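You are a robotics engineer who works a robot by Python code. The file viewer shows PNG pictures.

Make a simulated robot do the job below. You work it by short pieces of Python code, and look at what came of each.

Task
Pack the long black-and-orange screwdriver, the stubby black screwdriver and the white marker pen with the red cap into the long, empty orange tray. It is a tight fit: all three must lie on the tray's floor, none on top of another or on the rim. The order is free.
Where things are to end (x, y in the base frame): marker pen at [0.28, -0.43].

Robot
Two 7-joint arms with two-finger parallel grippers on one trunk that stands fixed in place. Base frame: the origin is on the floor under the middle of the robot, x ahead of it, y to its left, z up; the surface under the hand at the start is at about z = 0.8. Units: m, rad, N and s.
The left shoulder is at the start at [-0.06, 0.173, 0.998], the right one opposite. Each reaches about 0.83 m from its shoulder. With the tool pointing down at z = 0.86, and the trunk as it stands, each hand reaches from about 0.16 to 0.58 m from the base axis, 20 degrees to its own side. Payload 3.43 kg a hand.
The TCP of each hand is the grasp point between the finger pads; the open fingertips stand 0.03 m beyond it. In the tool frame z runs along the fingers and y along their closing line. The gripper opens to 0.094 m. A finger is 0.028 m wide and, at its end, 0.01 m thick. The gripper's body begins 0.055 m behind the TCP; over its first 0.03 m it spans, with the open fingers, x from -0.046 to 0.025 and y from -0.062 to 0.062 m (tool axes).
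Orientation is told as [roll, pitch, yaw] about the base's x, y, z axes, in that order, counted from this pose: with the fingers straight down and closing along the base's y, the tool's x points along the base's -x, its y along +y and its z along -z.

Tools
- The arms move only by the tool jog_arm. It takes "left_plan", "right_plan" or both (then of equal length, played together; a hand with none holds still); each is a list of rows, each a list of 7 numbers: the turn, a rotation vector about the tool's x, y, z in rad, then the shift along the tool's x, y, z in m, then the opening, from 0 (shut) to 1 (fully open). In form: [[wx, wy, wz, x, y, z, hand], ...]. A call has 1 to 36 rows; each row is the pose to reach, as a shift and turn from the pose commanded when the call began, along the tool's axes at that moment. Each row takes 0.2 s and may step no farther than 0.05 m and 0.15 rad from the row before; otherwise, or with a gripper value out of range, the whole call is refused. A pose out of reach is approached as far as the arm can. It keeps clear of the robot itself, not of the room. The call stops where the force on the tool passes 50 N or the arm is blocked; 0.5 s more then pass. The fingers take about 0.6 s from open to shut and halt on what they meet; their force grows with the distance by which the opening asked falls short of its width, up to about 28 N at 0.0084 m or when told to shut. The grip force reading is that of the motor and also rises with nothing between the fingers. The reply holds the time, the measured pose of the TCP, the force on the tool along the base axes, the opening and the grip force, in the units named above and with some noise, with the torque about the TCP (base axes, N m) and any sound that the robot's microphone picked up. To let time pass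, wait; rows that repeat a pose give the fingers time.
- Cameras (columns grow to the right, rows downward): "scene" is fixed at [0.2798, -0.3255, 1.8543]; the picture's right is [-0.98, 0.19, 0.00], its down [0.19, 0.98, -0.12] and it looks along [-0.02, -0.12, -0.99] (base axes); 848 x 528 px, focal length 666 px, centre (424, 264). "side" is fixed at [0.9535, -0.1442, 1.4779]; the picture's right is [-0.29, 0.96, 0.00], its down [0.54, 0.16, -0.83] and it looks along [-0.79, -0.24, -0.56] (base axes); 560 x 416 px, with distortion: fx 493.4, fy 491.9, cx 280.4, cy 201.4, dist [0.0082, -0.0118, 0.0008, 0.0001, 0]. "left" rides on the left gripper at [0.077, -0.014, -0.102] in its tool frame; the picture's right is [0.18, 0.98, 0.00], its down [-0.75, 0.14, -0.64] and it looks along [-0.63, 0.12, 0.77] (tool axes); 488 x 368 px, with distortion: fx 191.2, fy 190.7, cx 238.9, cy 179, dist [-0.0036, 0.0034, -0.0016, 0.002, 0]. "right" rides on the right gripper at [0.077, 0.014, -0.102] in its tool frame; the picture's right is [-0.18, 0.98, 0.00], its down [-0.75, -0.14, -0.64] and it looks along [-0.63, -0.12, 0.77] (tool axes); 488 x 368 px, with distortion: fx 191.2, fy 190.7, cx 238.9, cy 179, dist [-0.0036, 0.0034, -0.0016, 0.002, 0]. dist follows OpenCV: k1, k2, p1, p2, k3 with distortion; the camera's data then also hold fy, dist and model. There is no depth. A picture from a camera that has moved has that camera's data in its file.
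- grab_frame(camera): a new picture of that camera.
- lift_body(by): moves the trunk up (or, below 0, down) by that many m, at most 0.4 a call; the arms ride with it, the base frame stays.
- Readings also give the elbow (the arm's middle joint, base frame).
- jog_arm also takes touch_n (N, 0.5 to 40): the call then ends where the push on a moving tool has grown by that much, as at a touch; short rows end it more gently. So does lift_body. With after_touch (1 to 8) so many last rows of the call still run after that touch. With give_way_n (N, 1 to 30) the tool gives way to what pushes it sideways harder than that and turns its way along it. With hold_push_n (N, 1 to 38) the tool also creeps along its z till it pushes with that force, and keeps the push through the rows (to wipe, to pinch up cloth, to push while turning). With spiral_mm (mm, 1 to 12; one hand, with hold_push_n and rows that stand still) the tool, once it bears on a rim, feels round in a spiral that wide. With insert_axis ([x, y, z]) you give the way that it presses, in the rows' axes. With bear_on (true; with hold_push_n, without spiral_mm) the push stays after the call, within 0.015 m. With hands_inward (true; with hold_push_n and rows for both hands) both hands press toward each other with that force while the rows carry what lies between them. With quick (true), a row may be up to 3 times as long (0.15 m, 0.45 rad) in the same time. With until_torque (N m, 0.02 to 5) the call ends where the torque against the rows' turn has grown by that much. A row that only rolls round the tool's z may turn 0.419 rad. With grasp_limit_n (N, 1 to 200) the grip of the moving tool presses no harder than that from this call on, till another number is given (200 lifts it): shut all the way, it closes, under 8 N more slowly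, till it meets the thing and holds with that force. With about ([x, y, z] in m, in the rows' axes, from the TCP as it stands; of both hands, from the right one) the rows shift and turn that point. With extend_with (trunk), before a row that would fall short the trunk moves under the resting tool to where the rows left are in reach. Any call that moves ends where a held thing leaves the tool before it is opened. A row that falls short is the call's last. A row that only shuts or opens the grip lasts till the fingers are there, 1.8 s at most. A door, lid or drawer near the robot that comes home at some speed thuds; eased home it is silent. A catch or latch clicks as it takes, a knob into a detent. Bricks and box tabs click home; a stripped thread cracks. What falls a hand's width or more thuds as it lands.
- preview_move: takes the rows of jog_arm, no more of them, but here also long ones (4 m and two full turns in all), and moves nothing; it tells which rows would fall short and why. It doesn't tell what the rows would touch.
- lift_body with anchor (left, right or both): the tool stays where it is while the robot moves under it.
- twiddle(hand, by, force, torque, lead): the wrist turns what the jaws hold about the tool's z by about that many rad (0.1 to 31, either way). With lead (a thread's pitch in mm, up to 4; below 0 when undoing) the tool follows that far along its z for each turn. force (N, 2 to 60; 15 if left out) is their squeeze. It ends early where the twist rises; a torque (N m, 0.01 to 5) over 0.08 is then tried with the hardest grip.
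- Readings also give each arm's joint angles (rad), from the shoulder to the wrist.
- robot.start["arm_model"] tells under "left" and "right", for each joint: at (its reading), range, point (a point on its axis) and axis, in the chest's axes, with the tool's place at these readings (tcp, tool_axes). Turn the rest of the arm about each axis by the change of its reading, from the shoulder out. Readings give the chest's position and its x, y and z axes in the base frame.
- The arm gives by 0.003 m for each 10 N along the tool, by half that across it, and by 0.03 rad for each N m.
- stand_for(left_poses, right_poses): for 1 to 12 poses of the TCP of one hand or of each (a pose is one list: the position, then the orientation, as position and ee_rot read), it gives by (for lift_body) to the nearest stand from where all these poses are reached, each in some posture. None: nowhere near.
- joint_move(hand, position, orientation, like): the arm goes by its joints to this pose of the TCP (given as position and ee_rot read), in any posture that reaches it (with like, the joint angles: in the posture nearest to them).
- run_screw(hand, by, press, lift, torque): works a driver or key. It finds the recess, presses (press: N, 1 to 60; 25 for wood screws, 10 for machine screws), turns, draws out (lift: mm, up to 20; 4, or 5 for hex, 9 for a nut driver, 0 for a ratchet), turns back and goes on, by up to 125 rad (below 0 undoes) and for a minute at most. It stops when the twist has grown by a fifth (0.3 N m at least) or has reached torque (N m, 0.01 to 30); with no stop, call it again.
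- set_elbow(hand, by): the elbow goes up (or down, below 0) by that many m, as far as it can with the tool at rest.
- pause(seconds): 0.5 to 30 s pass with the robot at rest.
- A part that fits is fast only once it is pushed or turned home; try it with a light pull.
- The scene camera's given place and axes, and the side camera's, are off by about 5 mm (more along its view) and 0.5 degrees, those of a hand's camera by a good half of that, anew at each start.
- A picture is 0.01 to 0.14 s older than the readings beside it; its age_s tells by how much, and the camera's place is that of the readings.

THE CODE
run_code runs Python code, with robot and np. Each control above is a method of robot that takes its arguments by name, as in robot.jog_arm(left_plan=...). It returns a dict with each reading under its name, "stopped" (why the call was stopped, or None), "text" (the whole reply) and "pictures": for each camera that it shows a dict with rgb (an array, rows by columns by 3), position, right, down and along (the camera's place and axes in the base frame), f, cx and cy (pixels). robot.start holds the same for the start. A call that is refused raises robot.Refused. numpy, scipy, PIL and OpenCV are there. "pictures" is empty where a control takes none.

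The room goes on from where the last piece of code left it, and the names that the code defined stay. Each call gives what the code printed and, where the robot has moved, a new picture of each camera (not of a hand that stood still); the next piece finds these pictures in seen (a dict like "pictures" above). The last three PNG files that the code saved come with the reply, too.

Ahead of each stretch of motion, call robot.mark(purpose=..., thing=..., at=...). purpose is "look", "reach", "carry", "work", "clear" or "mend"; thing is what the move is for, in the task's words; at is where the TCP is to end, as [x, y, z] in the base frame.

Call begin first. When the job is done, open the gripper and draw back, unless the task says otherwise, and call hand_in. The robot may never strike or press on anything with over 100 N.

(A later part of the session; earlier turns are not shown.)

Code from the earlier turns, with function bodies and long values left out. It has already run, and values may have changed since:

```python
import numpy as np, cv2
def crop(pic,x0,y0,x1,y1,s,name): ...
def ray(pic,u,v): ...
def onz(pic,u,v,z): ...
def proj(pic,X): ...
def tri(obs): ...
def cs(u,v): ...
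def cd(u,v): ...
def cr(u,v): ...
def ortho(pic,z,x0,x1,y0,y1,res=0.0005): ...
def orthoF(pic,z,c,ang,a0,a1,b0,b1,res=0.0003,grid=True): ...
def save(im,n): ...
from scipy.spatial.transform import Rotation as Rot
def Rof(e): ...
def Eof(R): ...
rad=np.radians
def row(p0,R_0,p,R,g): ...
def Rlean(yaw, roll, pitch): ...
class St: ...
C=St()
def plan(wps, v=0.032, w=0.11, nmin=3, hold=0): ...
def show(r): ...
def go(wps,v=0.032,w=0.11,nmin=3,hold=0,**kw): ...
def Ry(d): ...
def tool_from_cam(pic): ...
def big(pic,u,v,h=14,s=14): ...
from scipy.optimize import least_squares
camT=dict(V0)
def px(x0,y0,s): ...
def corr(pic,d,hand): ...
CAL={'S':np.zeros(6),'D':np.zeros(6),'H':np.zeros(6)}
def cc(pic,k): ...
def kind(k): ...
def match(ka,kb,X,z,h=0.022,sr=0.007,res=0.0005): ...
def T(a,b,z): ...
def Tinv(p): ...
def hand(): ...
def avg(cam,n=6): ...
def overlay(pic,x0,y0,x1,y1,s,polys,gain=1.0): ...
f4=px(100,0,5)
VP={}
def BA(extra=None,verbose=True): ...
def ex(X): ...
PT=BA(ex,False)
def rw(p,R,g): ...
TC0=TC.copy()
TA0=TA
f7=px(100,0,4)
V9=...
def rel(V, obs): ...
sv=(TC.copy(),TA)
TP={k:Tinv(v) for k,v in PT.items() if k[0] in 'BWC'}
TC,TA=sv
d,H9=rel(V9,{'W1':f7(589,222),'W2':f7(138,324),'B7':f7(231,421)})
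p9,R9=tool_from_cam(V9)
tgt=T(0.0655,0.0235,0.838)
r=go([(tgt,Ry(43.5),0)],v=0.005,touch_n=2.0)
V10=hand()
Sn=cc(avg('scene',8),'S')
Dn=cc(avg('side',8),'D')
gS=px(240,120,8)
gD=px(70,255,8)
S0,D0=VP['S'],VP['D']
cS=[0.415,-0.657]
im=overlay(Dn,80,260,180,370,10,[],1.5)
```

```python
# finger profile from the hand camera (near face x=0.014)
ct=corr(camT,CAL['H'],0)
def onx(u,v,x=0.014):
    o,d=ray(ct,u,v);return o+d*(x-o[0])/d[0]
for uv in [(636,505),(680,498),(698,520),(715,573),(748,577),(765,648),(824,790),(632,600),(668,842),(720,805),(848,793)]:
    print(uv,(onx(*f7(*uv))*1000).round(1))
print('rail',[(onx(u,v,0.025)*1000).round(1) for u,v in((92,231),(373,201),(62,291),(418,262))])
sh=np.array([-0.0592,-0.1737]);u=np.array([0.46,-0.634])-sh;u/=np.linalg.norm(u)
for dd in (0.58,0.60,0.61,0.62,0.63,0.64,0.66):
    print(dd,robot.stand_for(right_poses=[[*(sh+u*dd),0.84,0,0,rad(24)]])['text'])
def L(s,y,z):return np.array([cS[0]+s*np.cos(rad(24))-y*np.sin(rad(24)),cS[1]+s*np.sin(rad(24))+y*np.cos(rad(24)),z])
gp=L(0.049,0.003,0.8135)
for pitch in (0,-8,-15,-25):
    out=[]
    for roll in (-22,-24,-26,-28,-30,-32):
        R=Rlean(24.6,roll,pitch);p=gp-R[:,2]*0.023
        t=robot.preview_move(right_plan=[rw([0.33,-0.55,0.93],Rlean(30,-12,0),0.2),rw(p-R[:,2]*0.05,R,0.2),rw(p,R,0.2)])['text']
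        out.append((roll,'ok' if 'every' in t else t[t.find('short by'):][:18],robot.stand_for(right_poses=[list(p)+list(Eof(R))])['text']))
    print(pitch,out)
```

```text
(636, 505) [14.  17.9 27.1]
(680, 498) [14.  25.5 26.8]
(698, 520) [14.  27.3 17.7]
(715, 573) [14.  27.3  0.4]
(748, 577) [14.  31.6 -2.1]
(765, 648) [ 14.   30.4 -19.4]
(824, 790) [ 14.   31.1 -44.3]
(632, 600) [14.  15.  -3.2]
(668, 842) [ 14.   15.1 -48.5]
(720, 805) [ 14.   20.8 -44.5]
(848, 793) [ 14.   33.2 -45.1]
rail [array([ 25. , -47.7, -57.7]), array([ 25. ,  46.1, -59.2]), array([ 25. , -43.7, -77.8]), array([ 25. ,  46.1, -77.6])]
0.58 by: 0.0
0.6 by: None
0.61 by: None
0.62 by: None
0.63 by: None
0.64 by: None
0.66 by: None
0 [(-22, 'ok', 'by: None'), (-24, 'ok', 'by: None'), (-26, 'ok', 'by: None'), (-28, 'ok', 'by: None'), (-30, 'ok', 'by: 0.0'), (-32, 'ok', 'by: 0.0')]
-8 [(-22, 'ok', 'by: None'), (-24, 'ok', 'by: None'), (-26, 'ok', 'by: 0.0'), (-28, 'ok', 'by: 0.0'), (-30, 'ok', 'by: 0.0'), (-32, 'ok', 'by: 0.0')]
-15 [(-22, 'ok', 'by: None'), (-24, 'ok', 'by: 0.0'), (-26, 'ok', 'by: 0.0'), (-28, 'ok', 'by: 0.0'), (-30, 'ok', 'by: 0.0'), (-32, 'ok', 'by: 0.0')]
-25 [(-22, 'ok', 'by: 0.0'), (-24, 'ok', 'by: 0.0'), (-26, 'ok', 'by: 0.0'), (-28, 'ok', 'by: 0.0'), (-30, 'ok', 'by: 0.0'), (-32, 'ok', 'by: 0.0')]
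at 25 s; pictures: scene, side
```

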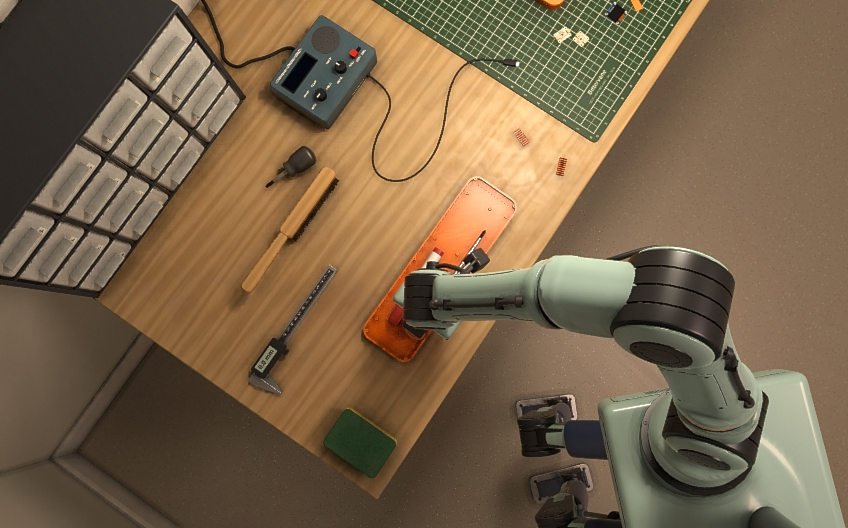

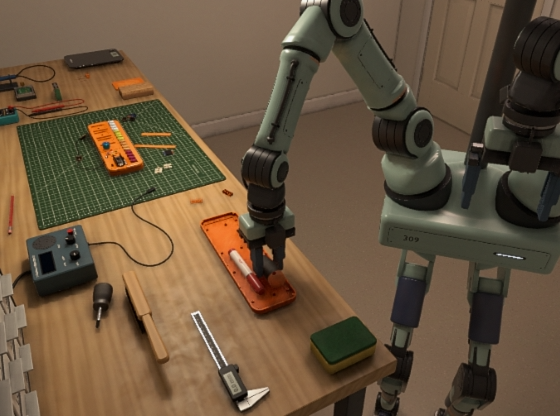

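```python
for name,gp in(('shaft',L(0.049,0.003,0.8135)),('handle',L(0.008,0.0025,0.819))):
  for pitch in (0,-10):
    for roll in (-10,-14,-18,-22):
        R=Rlean(24.6,roll,pitch);p=gp-R[:,2]*0.023
        t=robot.preview_move(right_plan=[rw([0.33,-0.55,0.93],Rlean(30,-12,0),0.2),rw(p-R[:,2]*0.05,R,0.2),rw(p,R,0.2)])['text']
        print(name,pitch,roll,t[:230])
```

```text
shaft 0 -10 right hand would fall short: row 2, 3 (row 2: the arm is stretched; short by 0.034 m and 0.017 rad; no clear posture reaches the last pose from here; it does with the tool turned by [-0.471, -0.227, 0.0] rad about the base axes; w
shaft 0 -14 right hand would fall short: row 2, 3 (row 2: the arm is stretched; short by 0.017 m and 0.017 rad; the last pose is in reach with the trunk moved by 0.05 m; with extend_with the robot looks for a place from which the rows are in 
shaft 0 -18 right hand would fall short: row 3 (row 3: the arm is stretched; short by 0.021 m and 0.0 rad; the last pose is in reach with the trunk moved by 0.05 m; with extend_with the robot looks for a place from which the rows are in reach
shaft 0 -22 every row is in reach
shaft -10 -10 right hand would fall short: row 2, 3 (row 2: the arm is stretched; short by 0.015 m and 0.017 rad; the last pose is in reach with the trunk moved by 0.05 m; with extend_with the robot looks for a place from which the rows are in 
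shaft -10 -14 right hand would fall short: row 3 (row 3: the arm is stretched; short by 0.018 m and 0.0 rad; the last pose is in reach with the trunk moved by 0.05 m; with extend_with the robot looks for a place from which the rows are in reach
shaft -10 -18 every row is in reach
shaft -10 -22 every row is in reach
handle 0 -10 right hand would fall short: row 2, 3 (row 2: the arm is stretched; short by 0.018 m and 0.017 rad; the last pose is in reach with the trunk moved by 0.05 m; with extend_with the robot looks for a place from which the rows are in 
handle 0 -14 right hand would fall short: row 3 (row 3: the arm is stretched; short by 0.019 m and 0.0 rad; the last pose is in reach with the trunk moved by 0.05 m; with extend_with the robot looks for a place from which the rows are in reach
handle 0 -18 every row is in reach
handle 0 -22 every row is in reach
handle -10 -10 right hand would fall short: row 3 (row 3: the arm is stretched; short by 0.021 m and 0.0 rad; the last pose is in reach with the trunk moved by 0.05 m; with extend_with the robot looks for a place from which the rows are in reach
handle -10 -14 every row is in reach
handle -10 -18 every row is in reach
handle -10 -22 every row is in reach
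at 25 s; pictures: scene, side
```

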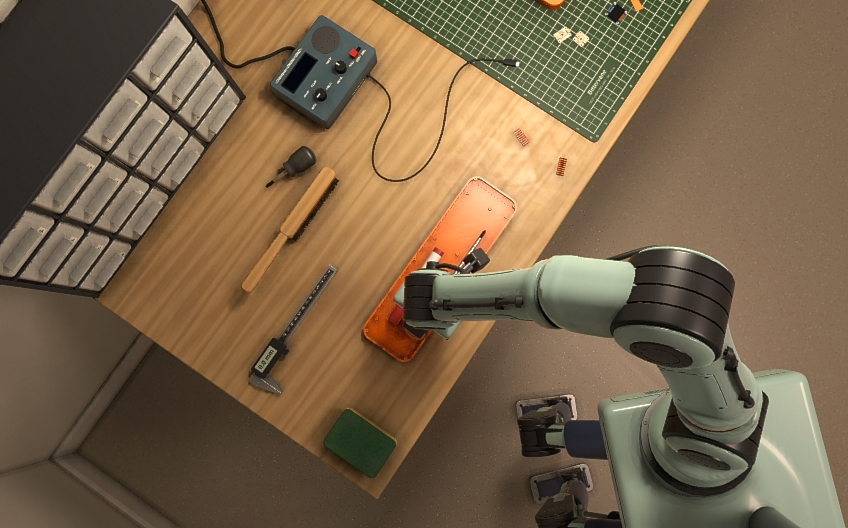

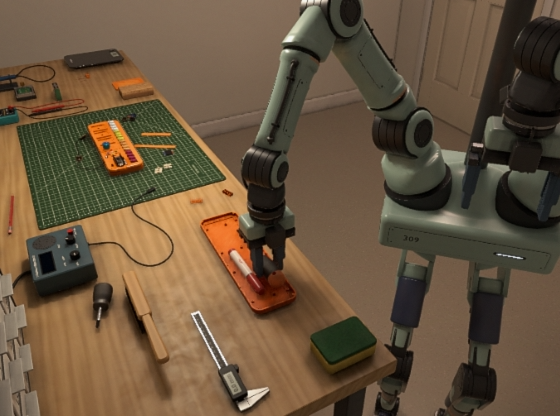

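```python
C.p=T(0.0655,0.0235,0.8420);C.R=Ry(43.5)
up=lambda z:T(0.0655,0.0235,z)
robot.mark(purpose='clear',thing='long black-and-orange screwdriver',at=list(up(0.878)))
rows=[rw(up(0.8426),C.R,0.0),rw(up(0.8426),C.R,0.42),rw(up(0.845),C.R,0.42),rw(up(0.857),C.R,0.42),rw(up(0.878),C.R,0.42)]
r=robot.jog_arm(right_plan=rows);show(r);C.p=up(0.878);C.g=0.42
V11=hand()
RG=Rlean(24.6,-24,-5);gp=L(0.052,0.003,0.8122)
pG=gp-RG[:,2]*0.024
hov=pG-RG[:,2]*0.040
wp=[([0.300,-0.450,0.920],Rlean(38,-6,-1),0.33),(pG-RG[:,2]*0.105+[-0.008,0.008,-0.004],Rlean(25.5,-23,-5),0.2),(hov,RG,0.18)]
t=robot.preview_move(right_plan=plan(wp,v=0.028))['text'];print(t,hov)
if 'every row' in t:
    robot.mark(purpose='reach',thing='stubby black screwdriver',at=list(hov))
    r=go(wp,v=0.028)
    V12=hand();crop(V11,100,0,400,240,4,'a.png');crop(V12,100,0,400,240,5,'b.png')
    print(np.degrees(Eof(RG)))
```

```text
stopped None | p [0.2621, -0.3821, 0.8785] rot [-0.2 -0.3 43.4] F [-0.1, -0.2, 0.4] T [0.02, 0.01, 0.03] w 0.0393 gf 0.1 q [0.52, 0.094, 0.063, 2.012, -0.353, 0.768, -1.021] t 26.9
  > right joints allow a turn about the tool's z of: [4.014, -1.92]
cam tcp [ 0.2621 -0.3814  0.8783] [-0.19 -0.63 43.38] cmd [ 0.2633 -0.3807  0.878 ]
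every row is in reach [ 0.4454 -0.6119  0.8704]
stopped None | p [0.4444, -0.6132, 0.8727] rot [-24.1  -4.9  26.5] F [0.2, 0.1, -0.8] T [-0.01, -0.01, 0.04] w 0.0175 gf 0.0 q [0.592, 0.703, -0.035, 0.908, -0.361, 0.808, -0.953] t 30.5
  > right joints allow a turn about the tool's z of: [4.363, -2.269]
cam tcp [ 0.4438 -0.6124  0.8718] [-24.26  -4.98  26.73] cmd [ 0.4454 -0.6119  0.8704]
[-24.0813  -4.5668  26.638 ]
at 31 s; pictures: scene, right, side, a.png, b.png
```

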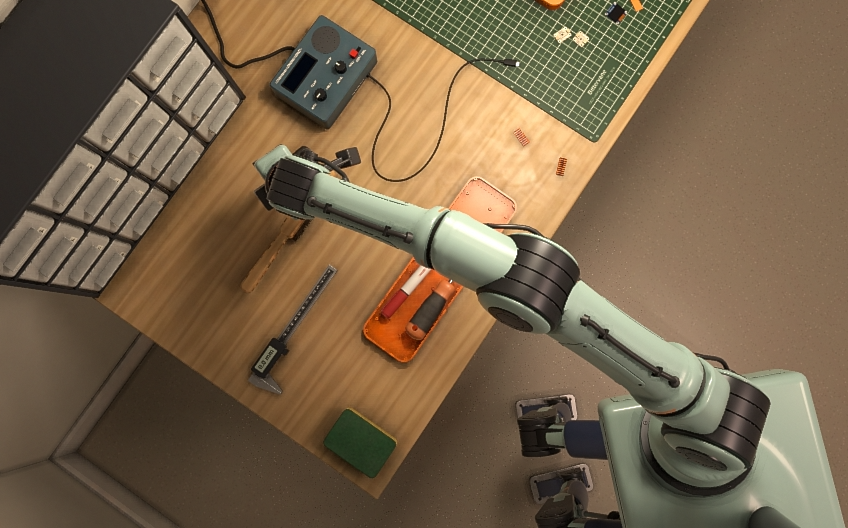

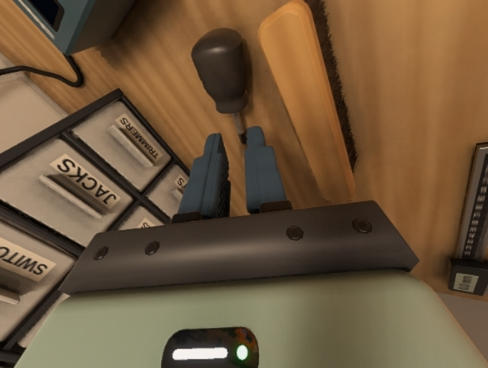

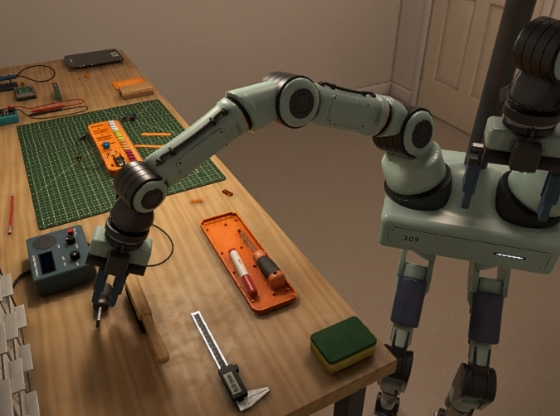

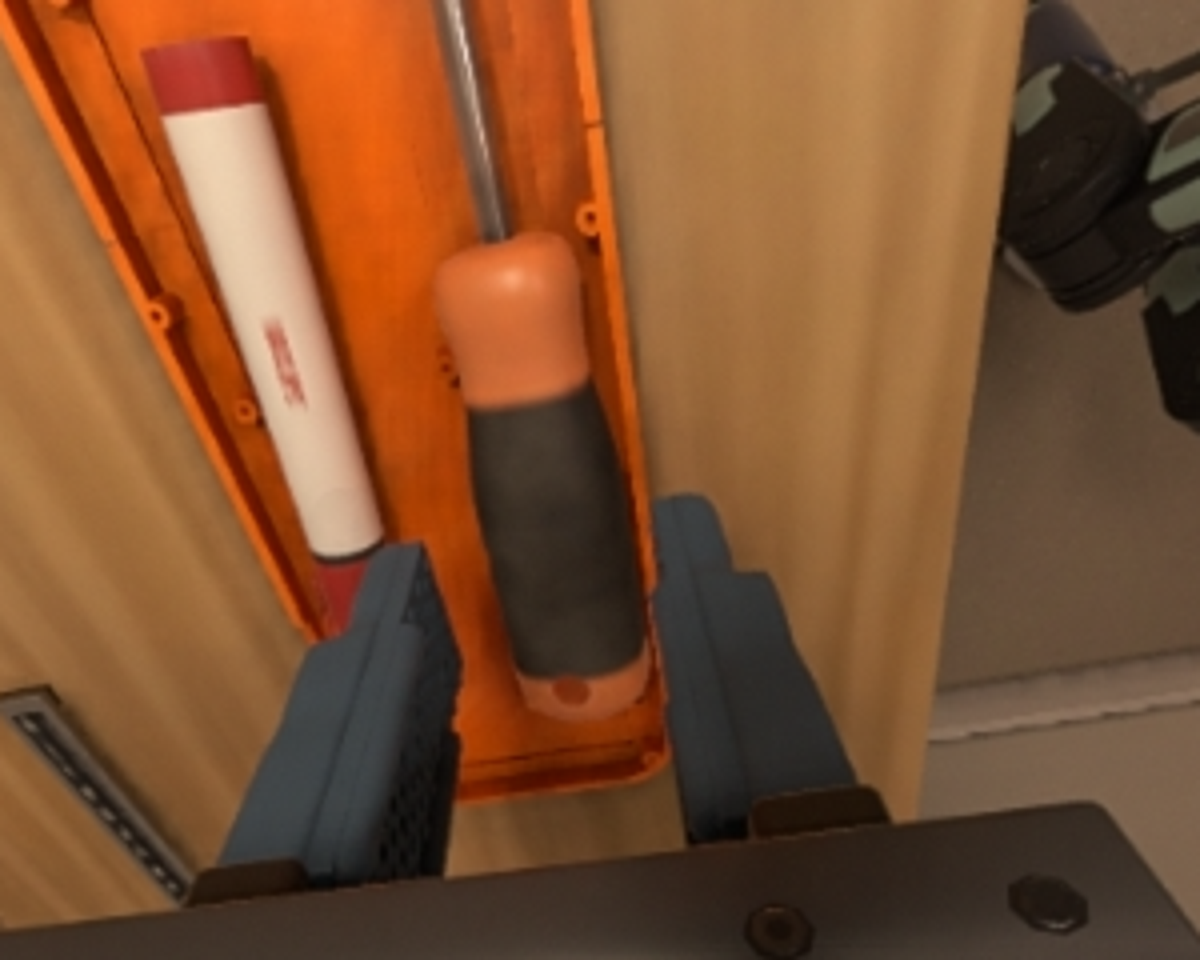

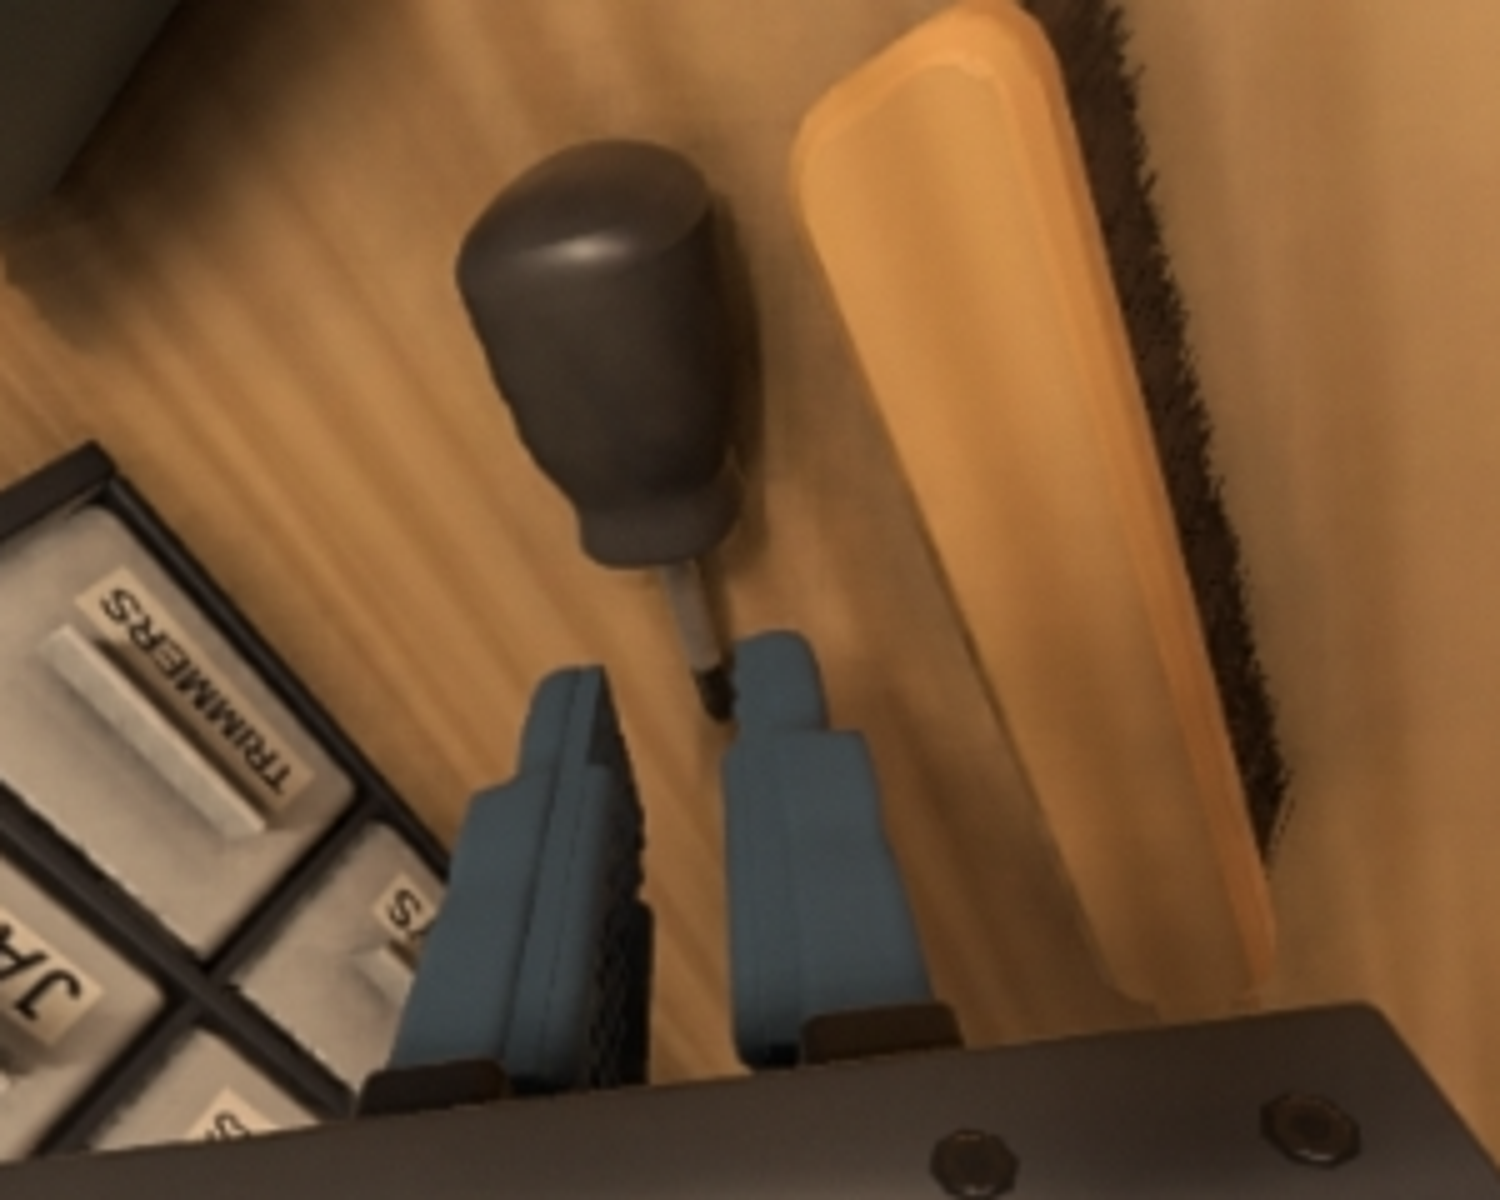

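```python
H12=cc(V12,'H');p12,R12=tool_from_cam(V12)
for n,a,b,h in [('tip',gS(207,537),gD(215,586),f4(721,720)),('tipjoin',gS(266,491),gD(228,519),f4(711,673))]:
    X,e=tri([(S0,*a),(D0,*b),(H12,*h)]);print(n,X,e,'tool',(R12.T@(X-p12)*1000).round(1))
def Linv(p):
    d=np.array(p)[:2]-cS;return np.array([d@[np.cos(rad(24)),np.sin(rad(24))],d@[-np.sin(rad(24)),np.cos(rad(24))],p[2]])
# model outline: rings along the axis
def rings(x):
    y0,dy,z0,dz,s0=x
    out=[]
    for s,r_ in((-13,16.5),(-8,17.5),(0,17.3),(10,16),(20,13),(27,13.3),(31,12),(36,3),(58,3),(72,2.5)):
        c0=L(s/1000+s0,y0+dy*s/1000,z0+dz*s/1000);ax=L(1,dy,dz)-L(0,0,0);ax/=np.linalg.norm(ax)
        u=np.cross(ax,[0,0,1]);u/=np.linalg.norm(u);v=np.cross(u,ax)
        out.append([c0+r_/1000*(u*np.cos(t)+v*np.sin(t)) for t in np.linspace(0,2*np.pi,32)])
    return out
x=[0.0024,0.01,0.8187,-0.125,0]
save(np.hstack([overlay(H12,180,15,270,155,7,rings(x),1.4),np.pad(overlay(S0,258,138,322,196,8,rings(x),1.4),((0,516),(0,0),(0,0)))]),'a.png')
save(overlay(D0,85,275,122,335,14,rings(x),1.4),'b.png')
print('pG',Linv(pG),'hover cmd in tool',R12.T@(hov-p12))
for s in(0.032,0.038,0.052,0.066):
    X=L(s,x[0]+x[1]*s,x[2]+x[3]*s);print(s,(R12.T@(X-p12)*1000).round(1))
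```

```text
tip [ 0.4814 -0.6239  0.808 ] [0.2, 0.0, 0.2] tool [-22.8   2.3  71.3]
tipjoin [ 0.4674 -0.6287  0.8129] [0.7, 0.2, 0.8] tool [-8.6  1.7 64.8]
pG [0.0498 0.0127 0.834 ] hover cmd in tool [-0.0016  0.0004  0.0014]
0.032 [18.5 -0.5 61.3]
0.038 [12.6 -0.2 62.6]
0.052 [-1.2  0.5 65.5]
0.066 [-14.9   1.2  68.4]
at 31 s; pictures: a.png, b.png
```

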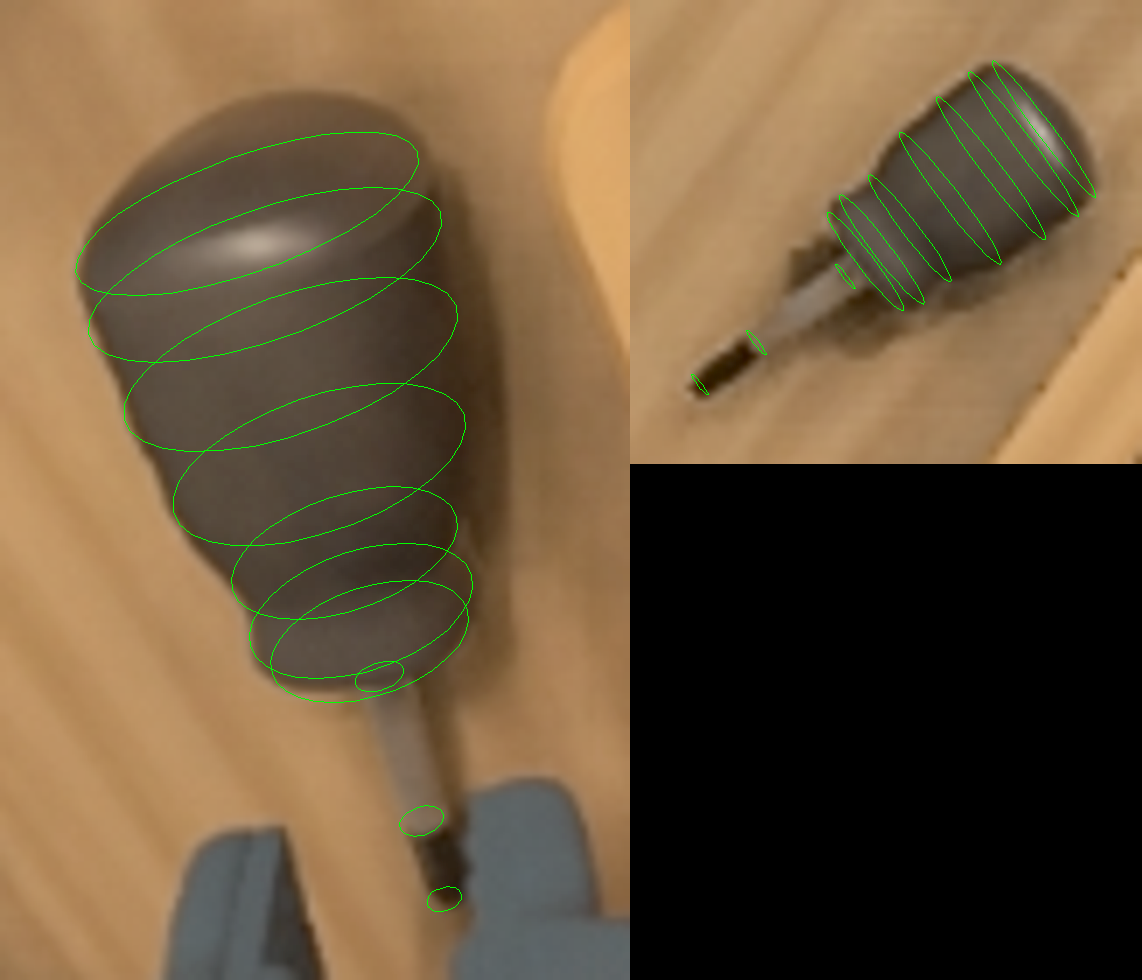

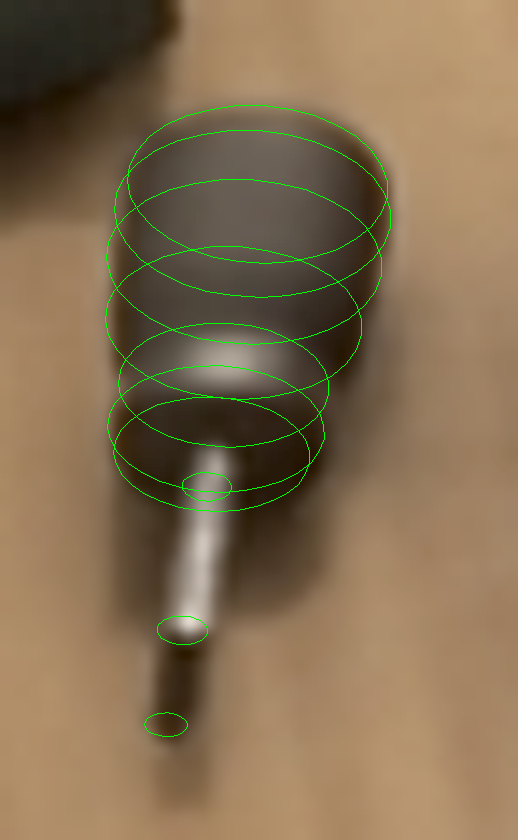

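```python
RG2=RG@Rot.from_euler('z',-2.9,degrees=True).as_matrix()
tgt=hov+RG@np.array([-0.0008,0.0003,0.0418])
mid=hov+RG@np.array([-0.0008,0.0003,0.022])
robot.mark(purpose='reach',thing='stubby black screwdriver',at=list(tgt))
r=go([(mid,RG2,0.145),(tgt,RG2,0.145)],v=0.006,touch_n=2.5)
V13=hand();H13=cc(V13,'H');p13,R13=tool_from_cam(V13)
for s in(0.032,0.038,0.052,0.066):
    X=L(s,x[0]+x[1]*s,x[2]+x[3]*s);print(s,(R13.T@(X-p13)*1000).round(1))
save(np.hstack([overlay(H13,170,15,310,200,5,[],1.4),overlay(H13,170,15,310,200,5,rings(x),1.4)]),'a.png')
Dn=cc(avg('side'),'D');save(overlay(Dn,75,240,175,350,9,[],1.5),'b.png')
```

```text
stopped None | p [0.4545, -0.625, 0.8368] rot [-24.3  -3.7  29.1] F [0.4, -0.3, 0.4] T [0.02, -0.03, -0.01] w 0.0145 gf 0.0 q [0.621, 0.838, -0.016, 0.752, -0.356, 0.824, -1.026] t 33.0
  > right joints allow a turn about the tool's z of: [4.363, -2.094]
cam tcp [ 0.455 -0.625  0.834] [-24.23  -3.82  29.21] cmd [ 0.4564 -0.6251  0.8323]
0.032 [19.7 -0.4 20. ]
0.038 [13.7 -0.4 21.2]
0.052 [-0.1 -0.3 24.2]
0.066 [-13.9  -0.2  27.1]
at 33 s; pictures: scene, right, side, a.png, b.png
```

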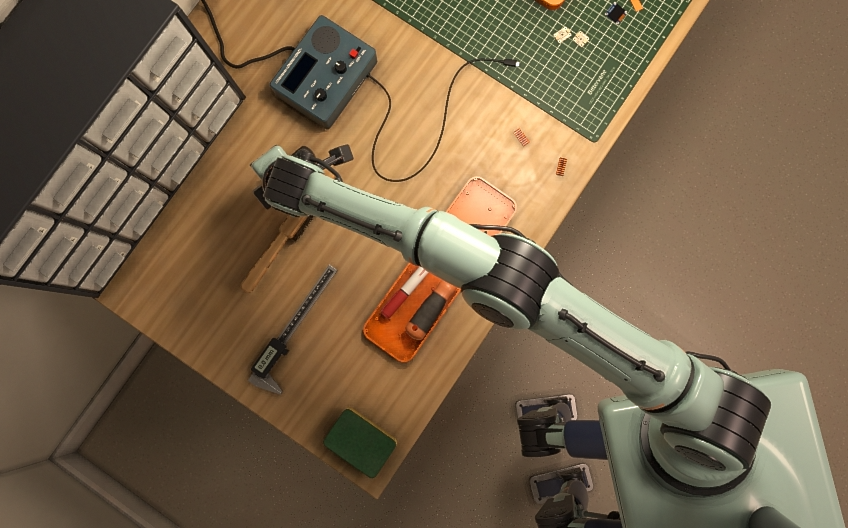

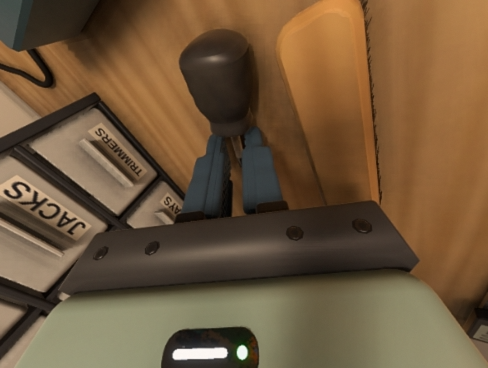

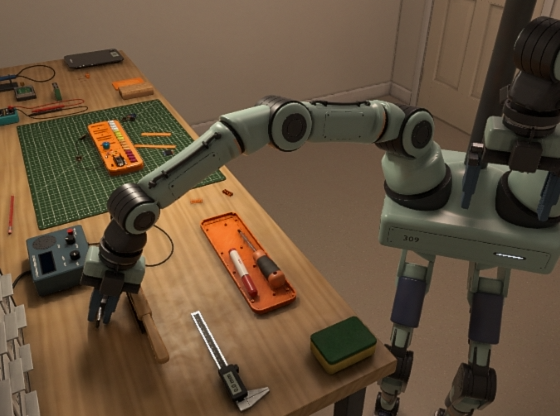

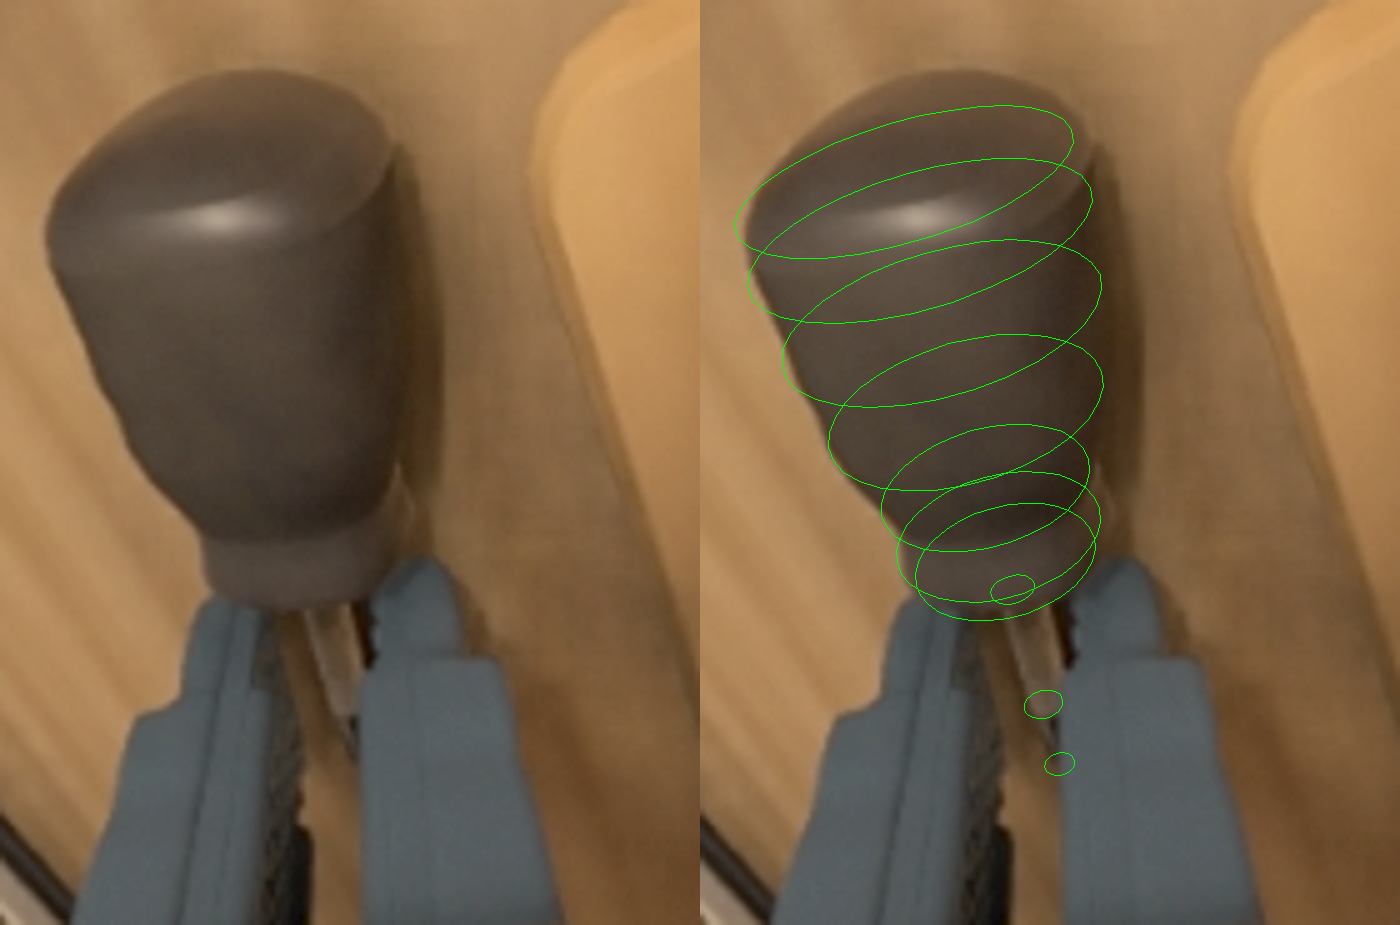

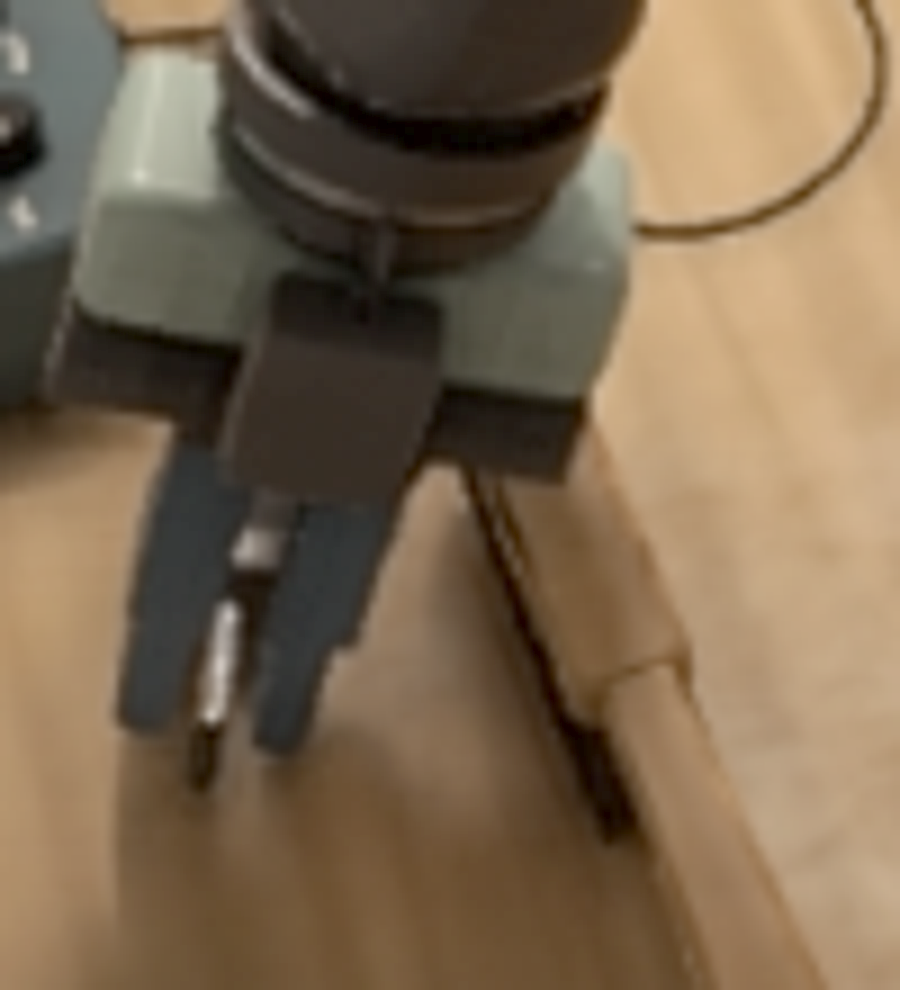

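```python
tgt=C.p+RG2@np.array([0,0.0002,0.0022])
robot.mark(purpose='reach',thing='stubby black screwdriver',at=list(tgt))
rows=[rw(C.p+(tgt-C.p)*0.7,C.R,0.09),rw(tgt,C.R,0.0),rw(tgt,C.R,0.0)]
r=robot.jog_arm(right_plan=rows);show(r);C.p=tgt;C.g=0.0
V14=hand();crop(V14,170,15,310,200,4,'a.png')
RP=Rlean(43.6,0,-4.6)
hovT=T(-0.059,-0.0135,0.872)
wp=[(C.p+[-0.003,0.003,0.040],RG2,0),(C.p+[-0.030,0.018,0.082],Rlean(28,-22,-5),0),([0.300,-0.545,0.918],Rlean(37,-9,-4.8),0),(hovT+[0.012,-0.006,0.024],Rlean(43,-1,-4.6),0),(hovT,RP,0)]
t=robot.preview_move(right_plan=plan(wp,v=0.024))['text'];print(t)
if 0.0025<r['right_gripper_width']<0.008 and 'every row' in t:
    robot.mark(purpose='carry',thing='stubby black screwdriver',at=list(hovT))
    r=go(wp,v=0.024)
    V15=hand();crop(V15,100,0,400,240,4,'b.png')
```

```text
stopped None | p [0.4547, -0.6252, 0.8364] rot [-24.2  -3.6  29. ] F [-2.7, 0.6, 2.7] T [-0.03, 0.11, -0.08] w 0.0055 gf 28.3 q [0.62, 0.845, -0.017, 0.744, -0.358, 0.827, -1.025] t 33.6
  > right joints allow a turn about the tool's z of: [4.363, -2.094]
cam tcp [ 0.4557 -0.6246  0.8336] [-24.22  -3.58  29.19] cmd [ 0.4568 -0.6257  0.8303]
every row is in reach
stopped None | p [0.1987, -0.4943, 0.8736] rot [-0.2 -4.8 43.8] F [-0.4, -0.8, -0.6] T [0.02, -0.01, 0.02] w 0.0055 gf 27.8 q [0.922, 0.117, 0.061, 1.892, -0.045, 0.775, -1.642] t 37.8
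  > right joints allow a turn about the tool's z of: [4.712, -1.396]
cam tcp [ 0.199  -0.4929  0.8726] [-0.22 -5.09 43.81] cmd [ 0.1989 -0.4935  0.872 ]
at 38 s; pictures: scene, right, side, a.png, b.png
```

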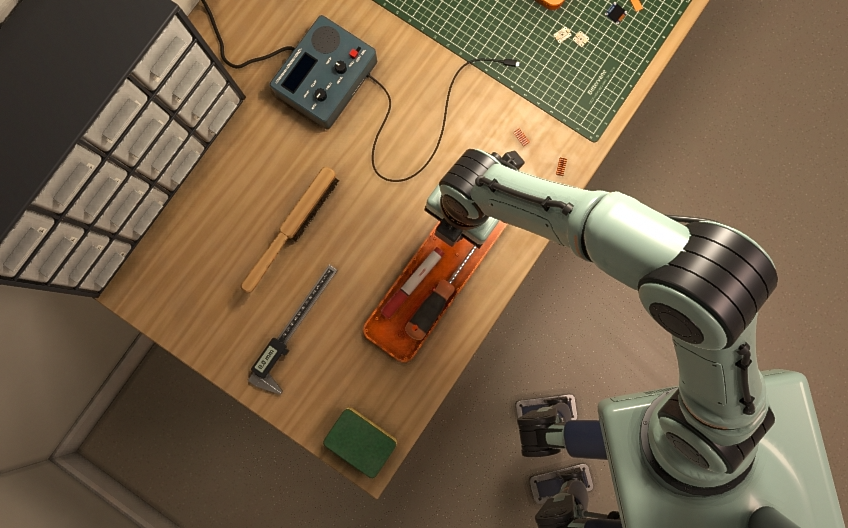

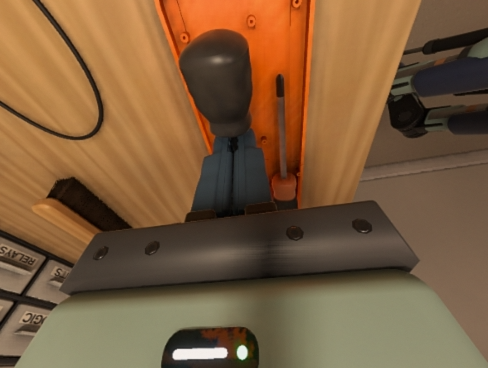

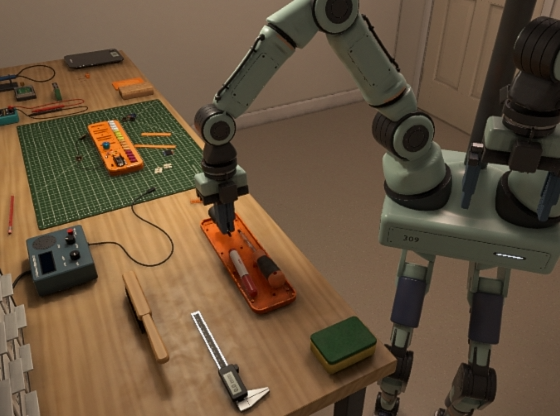

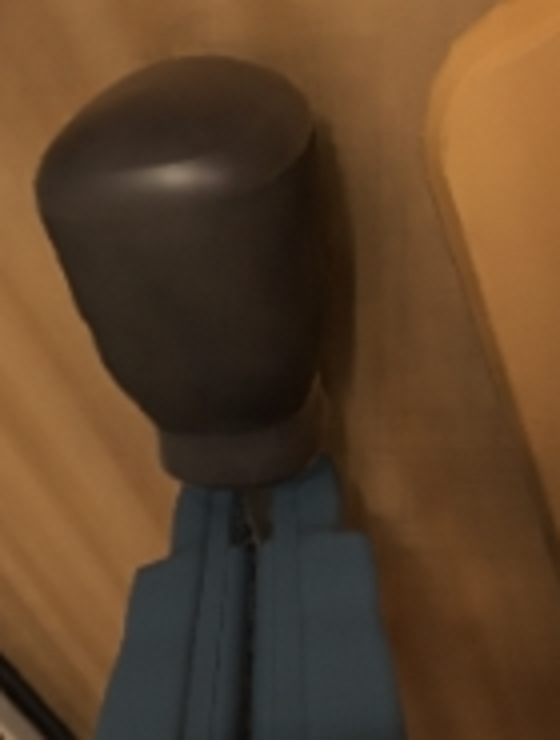

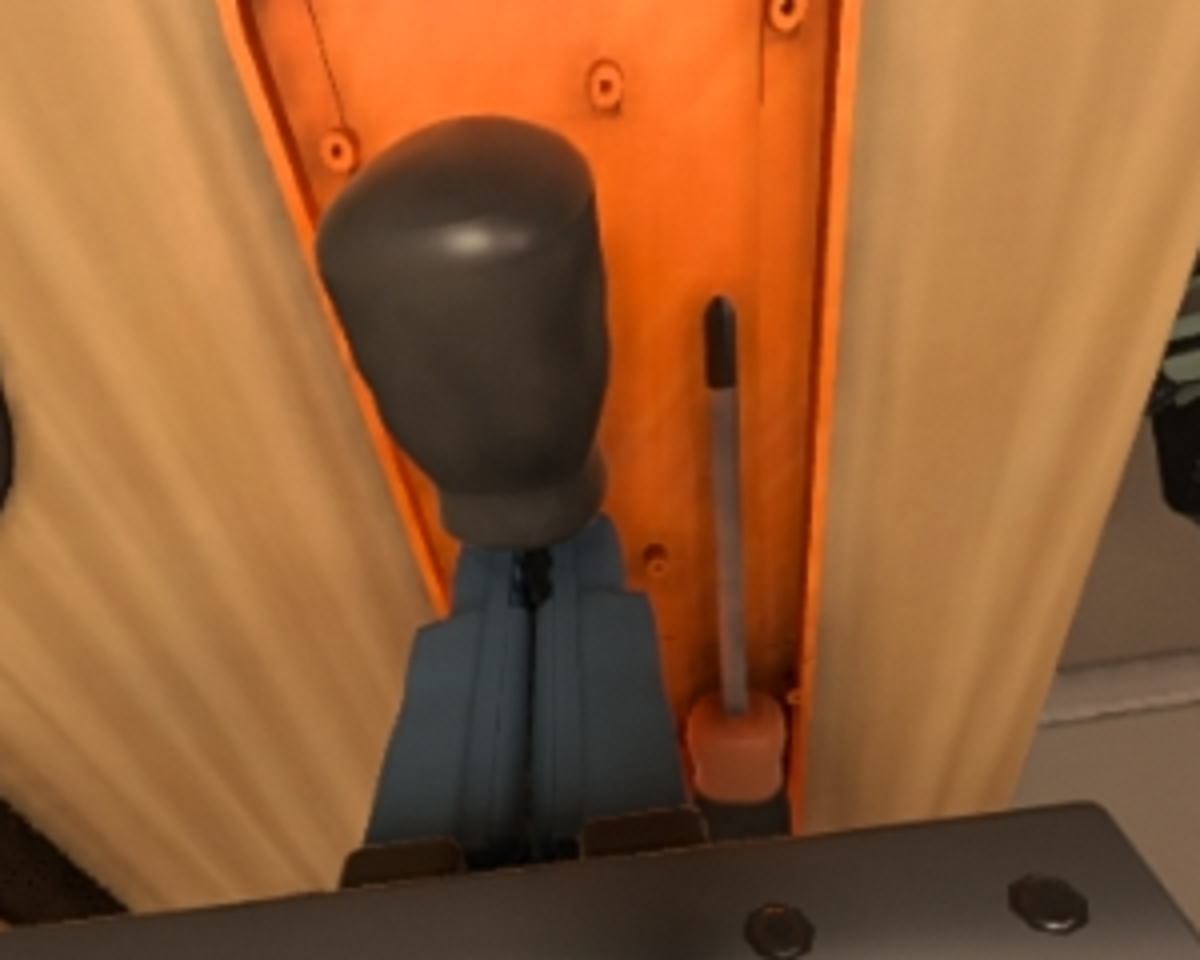

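```python
d,H15=rel(V15,{'B1':f7(605,86),'B5':f7(337,151),'B9':f7(787,9),'B2':f7(657,567),'W1':f7(796,696)})
p15,R15=tool_from_cam(V15);p15=p15+d[:3];print(Tinv(p15),'cmd',Tinv(C.p))
p14,R14=tool_from_cam(V14)
for s in(-0.018,-0.005,0.027,0.052,0.074):
    X=L(s,x[0]+x[1]*s,x[2]+x[3]*s);Xt=R14.T@(X-p14);print(s,(Tinv(p15+R15@Xt)*1000).round(1))
Sn=cc(avg('scene'),'S')
save(np.vstack([orthoF(Sn,0.8145,TC,TA,-0.17,0.17,-0.06,0.06,0.00025),orthoF(H15,0.8145,TC,TA,-0.17,0.17,-0.06,0.06,0.00025)]),'a.png')
```

```text
shift [ 0.     -0.     -0.0002  0.0015] res [ 0.   0.3  1.6  0.6 -0.7 -1.6 -0.9  0.7 -0.3  0.5  0.  -0.  -0.1  0.4]
[-0.0586 -0.0132  0.8723] cmd [-0.059  -0.0135  0.872 ]
-0.018 [-127.1  -14.1  856.7]
-0.005 [-114.1  -14.   855.2]
0.027 [-82.1 -13.9 851.5]
0.052 [-57.  -13.8 848.7]
0.074 [-35.  -13.7 846.1]
at 38 s; pictures: a.png
```

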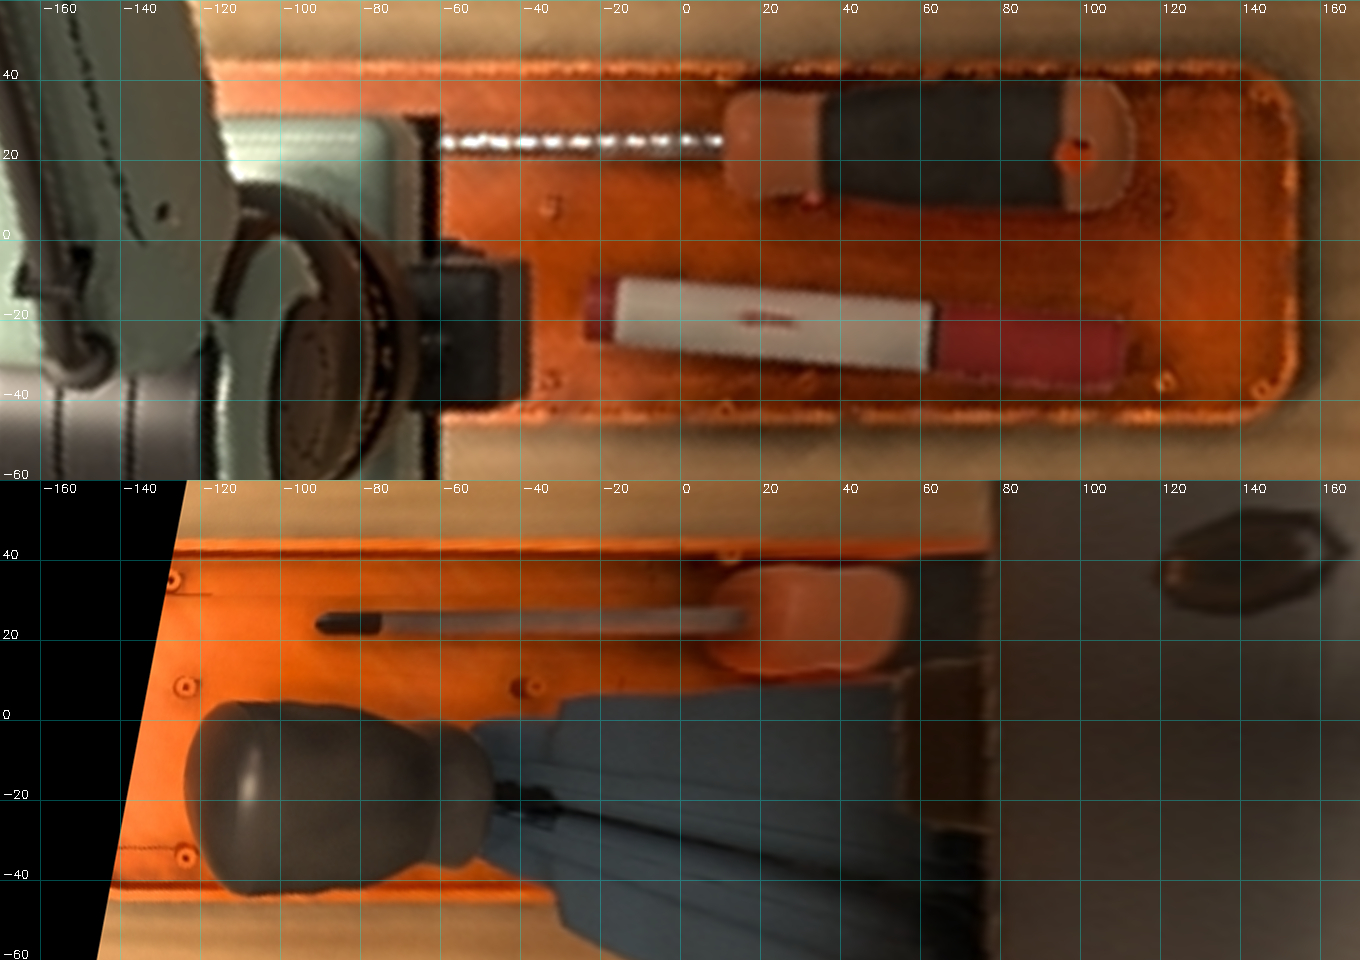

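```python
tgt=T(-0.061,-0.0128,0.835)
robot.mark(purpose='carry',thing='stubby black screwdriver',at=list(T(-0.061,-0.0128,0.839)))
r=go([(tgt,RP,0)],v=0.005,touch_n=2.0)
V16=hand();print(Tinv(r['right_position']),Tinv(tool_from_cam(V16)[0]));crop(V16,100,0,400,240,4,'a.png')
```

```text
stopped stopped in row 10 (right hand): the force on the tool changed by as much as was asked; the commanded pose now lies on the row's line, as far along as the tool got | p [0.1978, -0.4938, 0.8414] rot [-0.2 -4.8 43.8] F [-0.6, 0.1, -0.4] T [-0.01, 0.0, 0.01] w 0.0055 gf 27.9 q [0.925, 0.178, 0.052, 1.916, -0.047, 0.689, -1.649] t 40.4
  > right joints allow a turn about the tool's z of: [5.585, -1.396]
  > stopped in row 10 (right hand): the force on the tool changed by as much as was asked; the commanded pose now lies on the row's line, as far along as the tool got
cam tcp [ 0.1972 -0.4937  0.8409] [-0.21 -4.97 43.77] cmd [ 0.1978 -0.4938  0.8414]
[-0.06   -0.0129  0.8414] [-0.0604 -0.0125  0.8409]
at 40 s; pictures: scene, right, side, a.png
```

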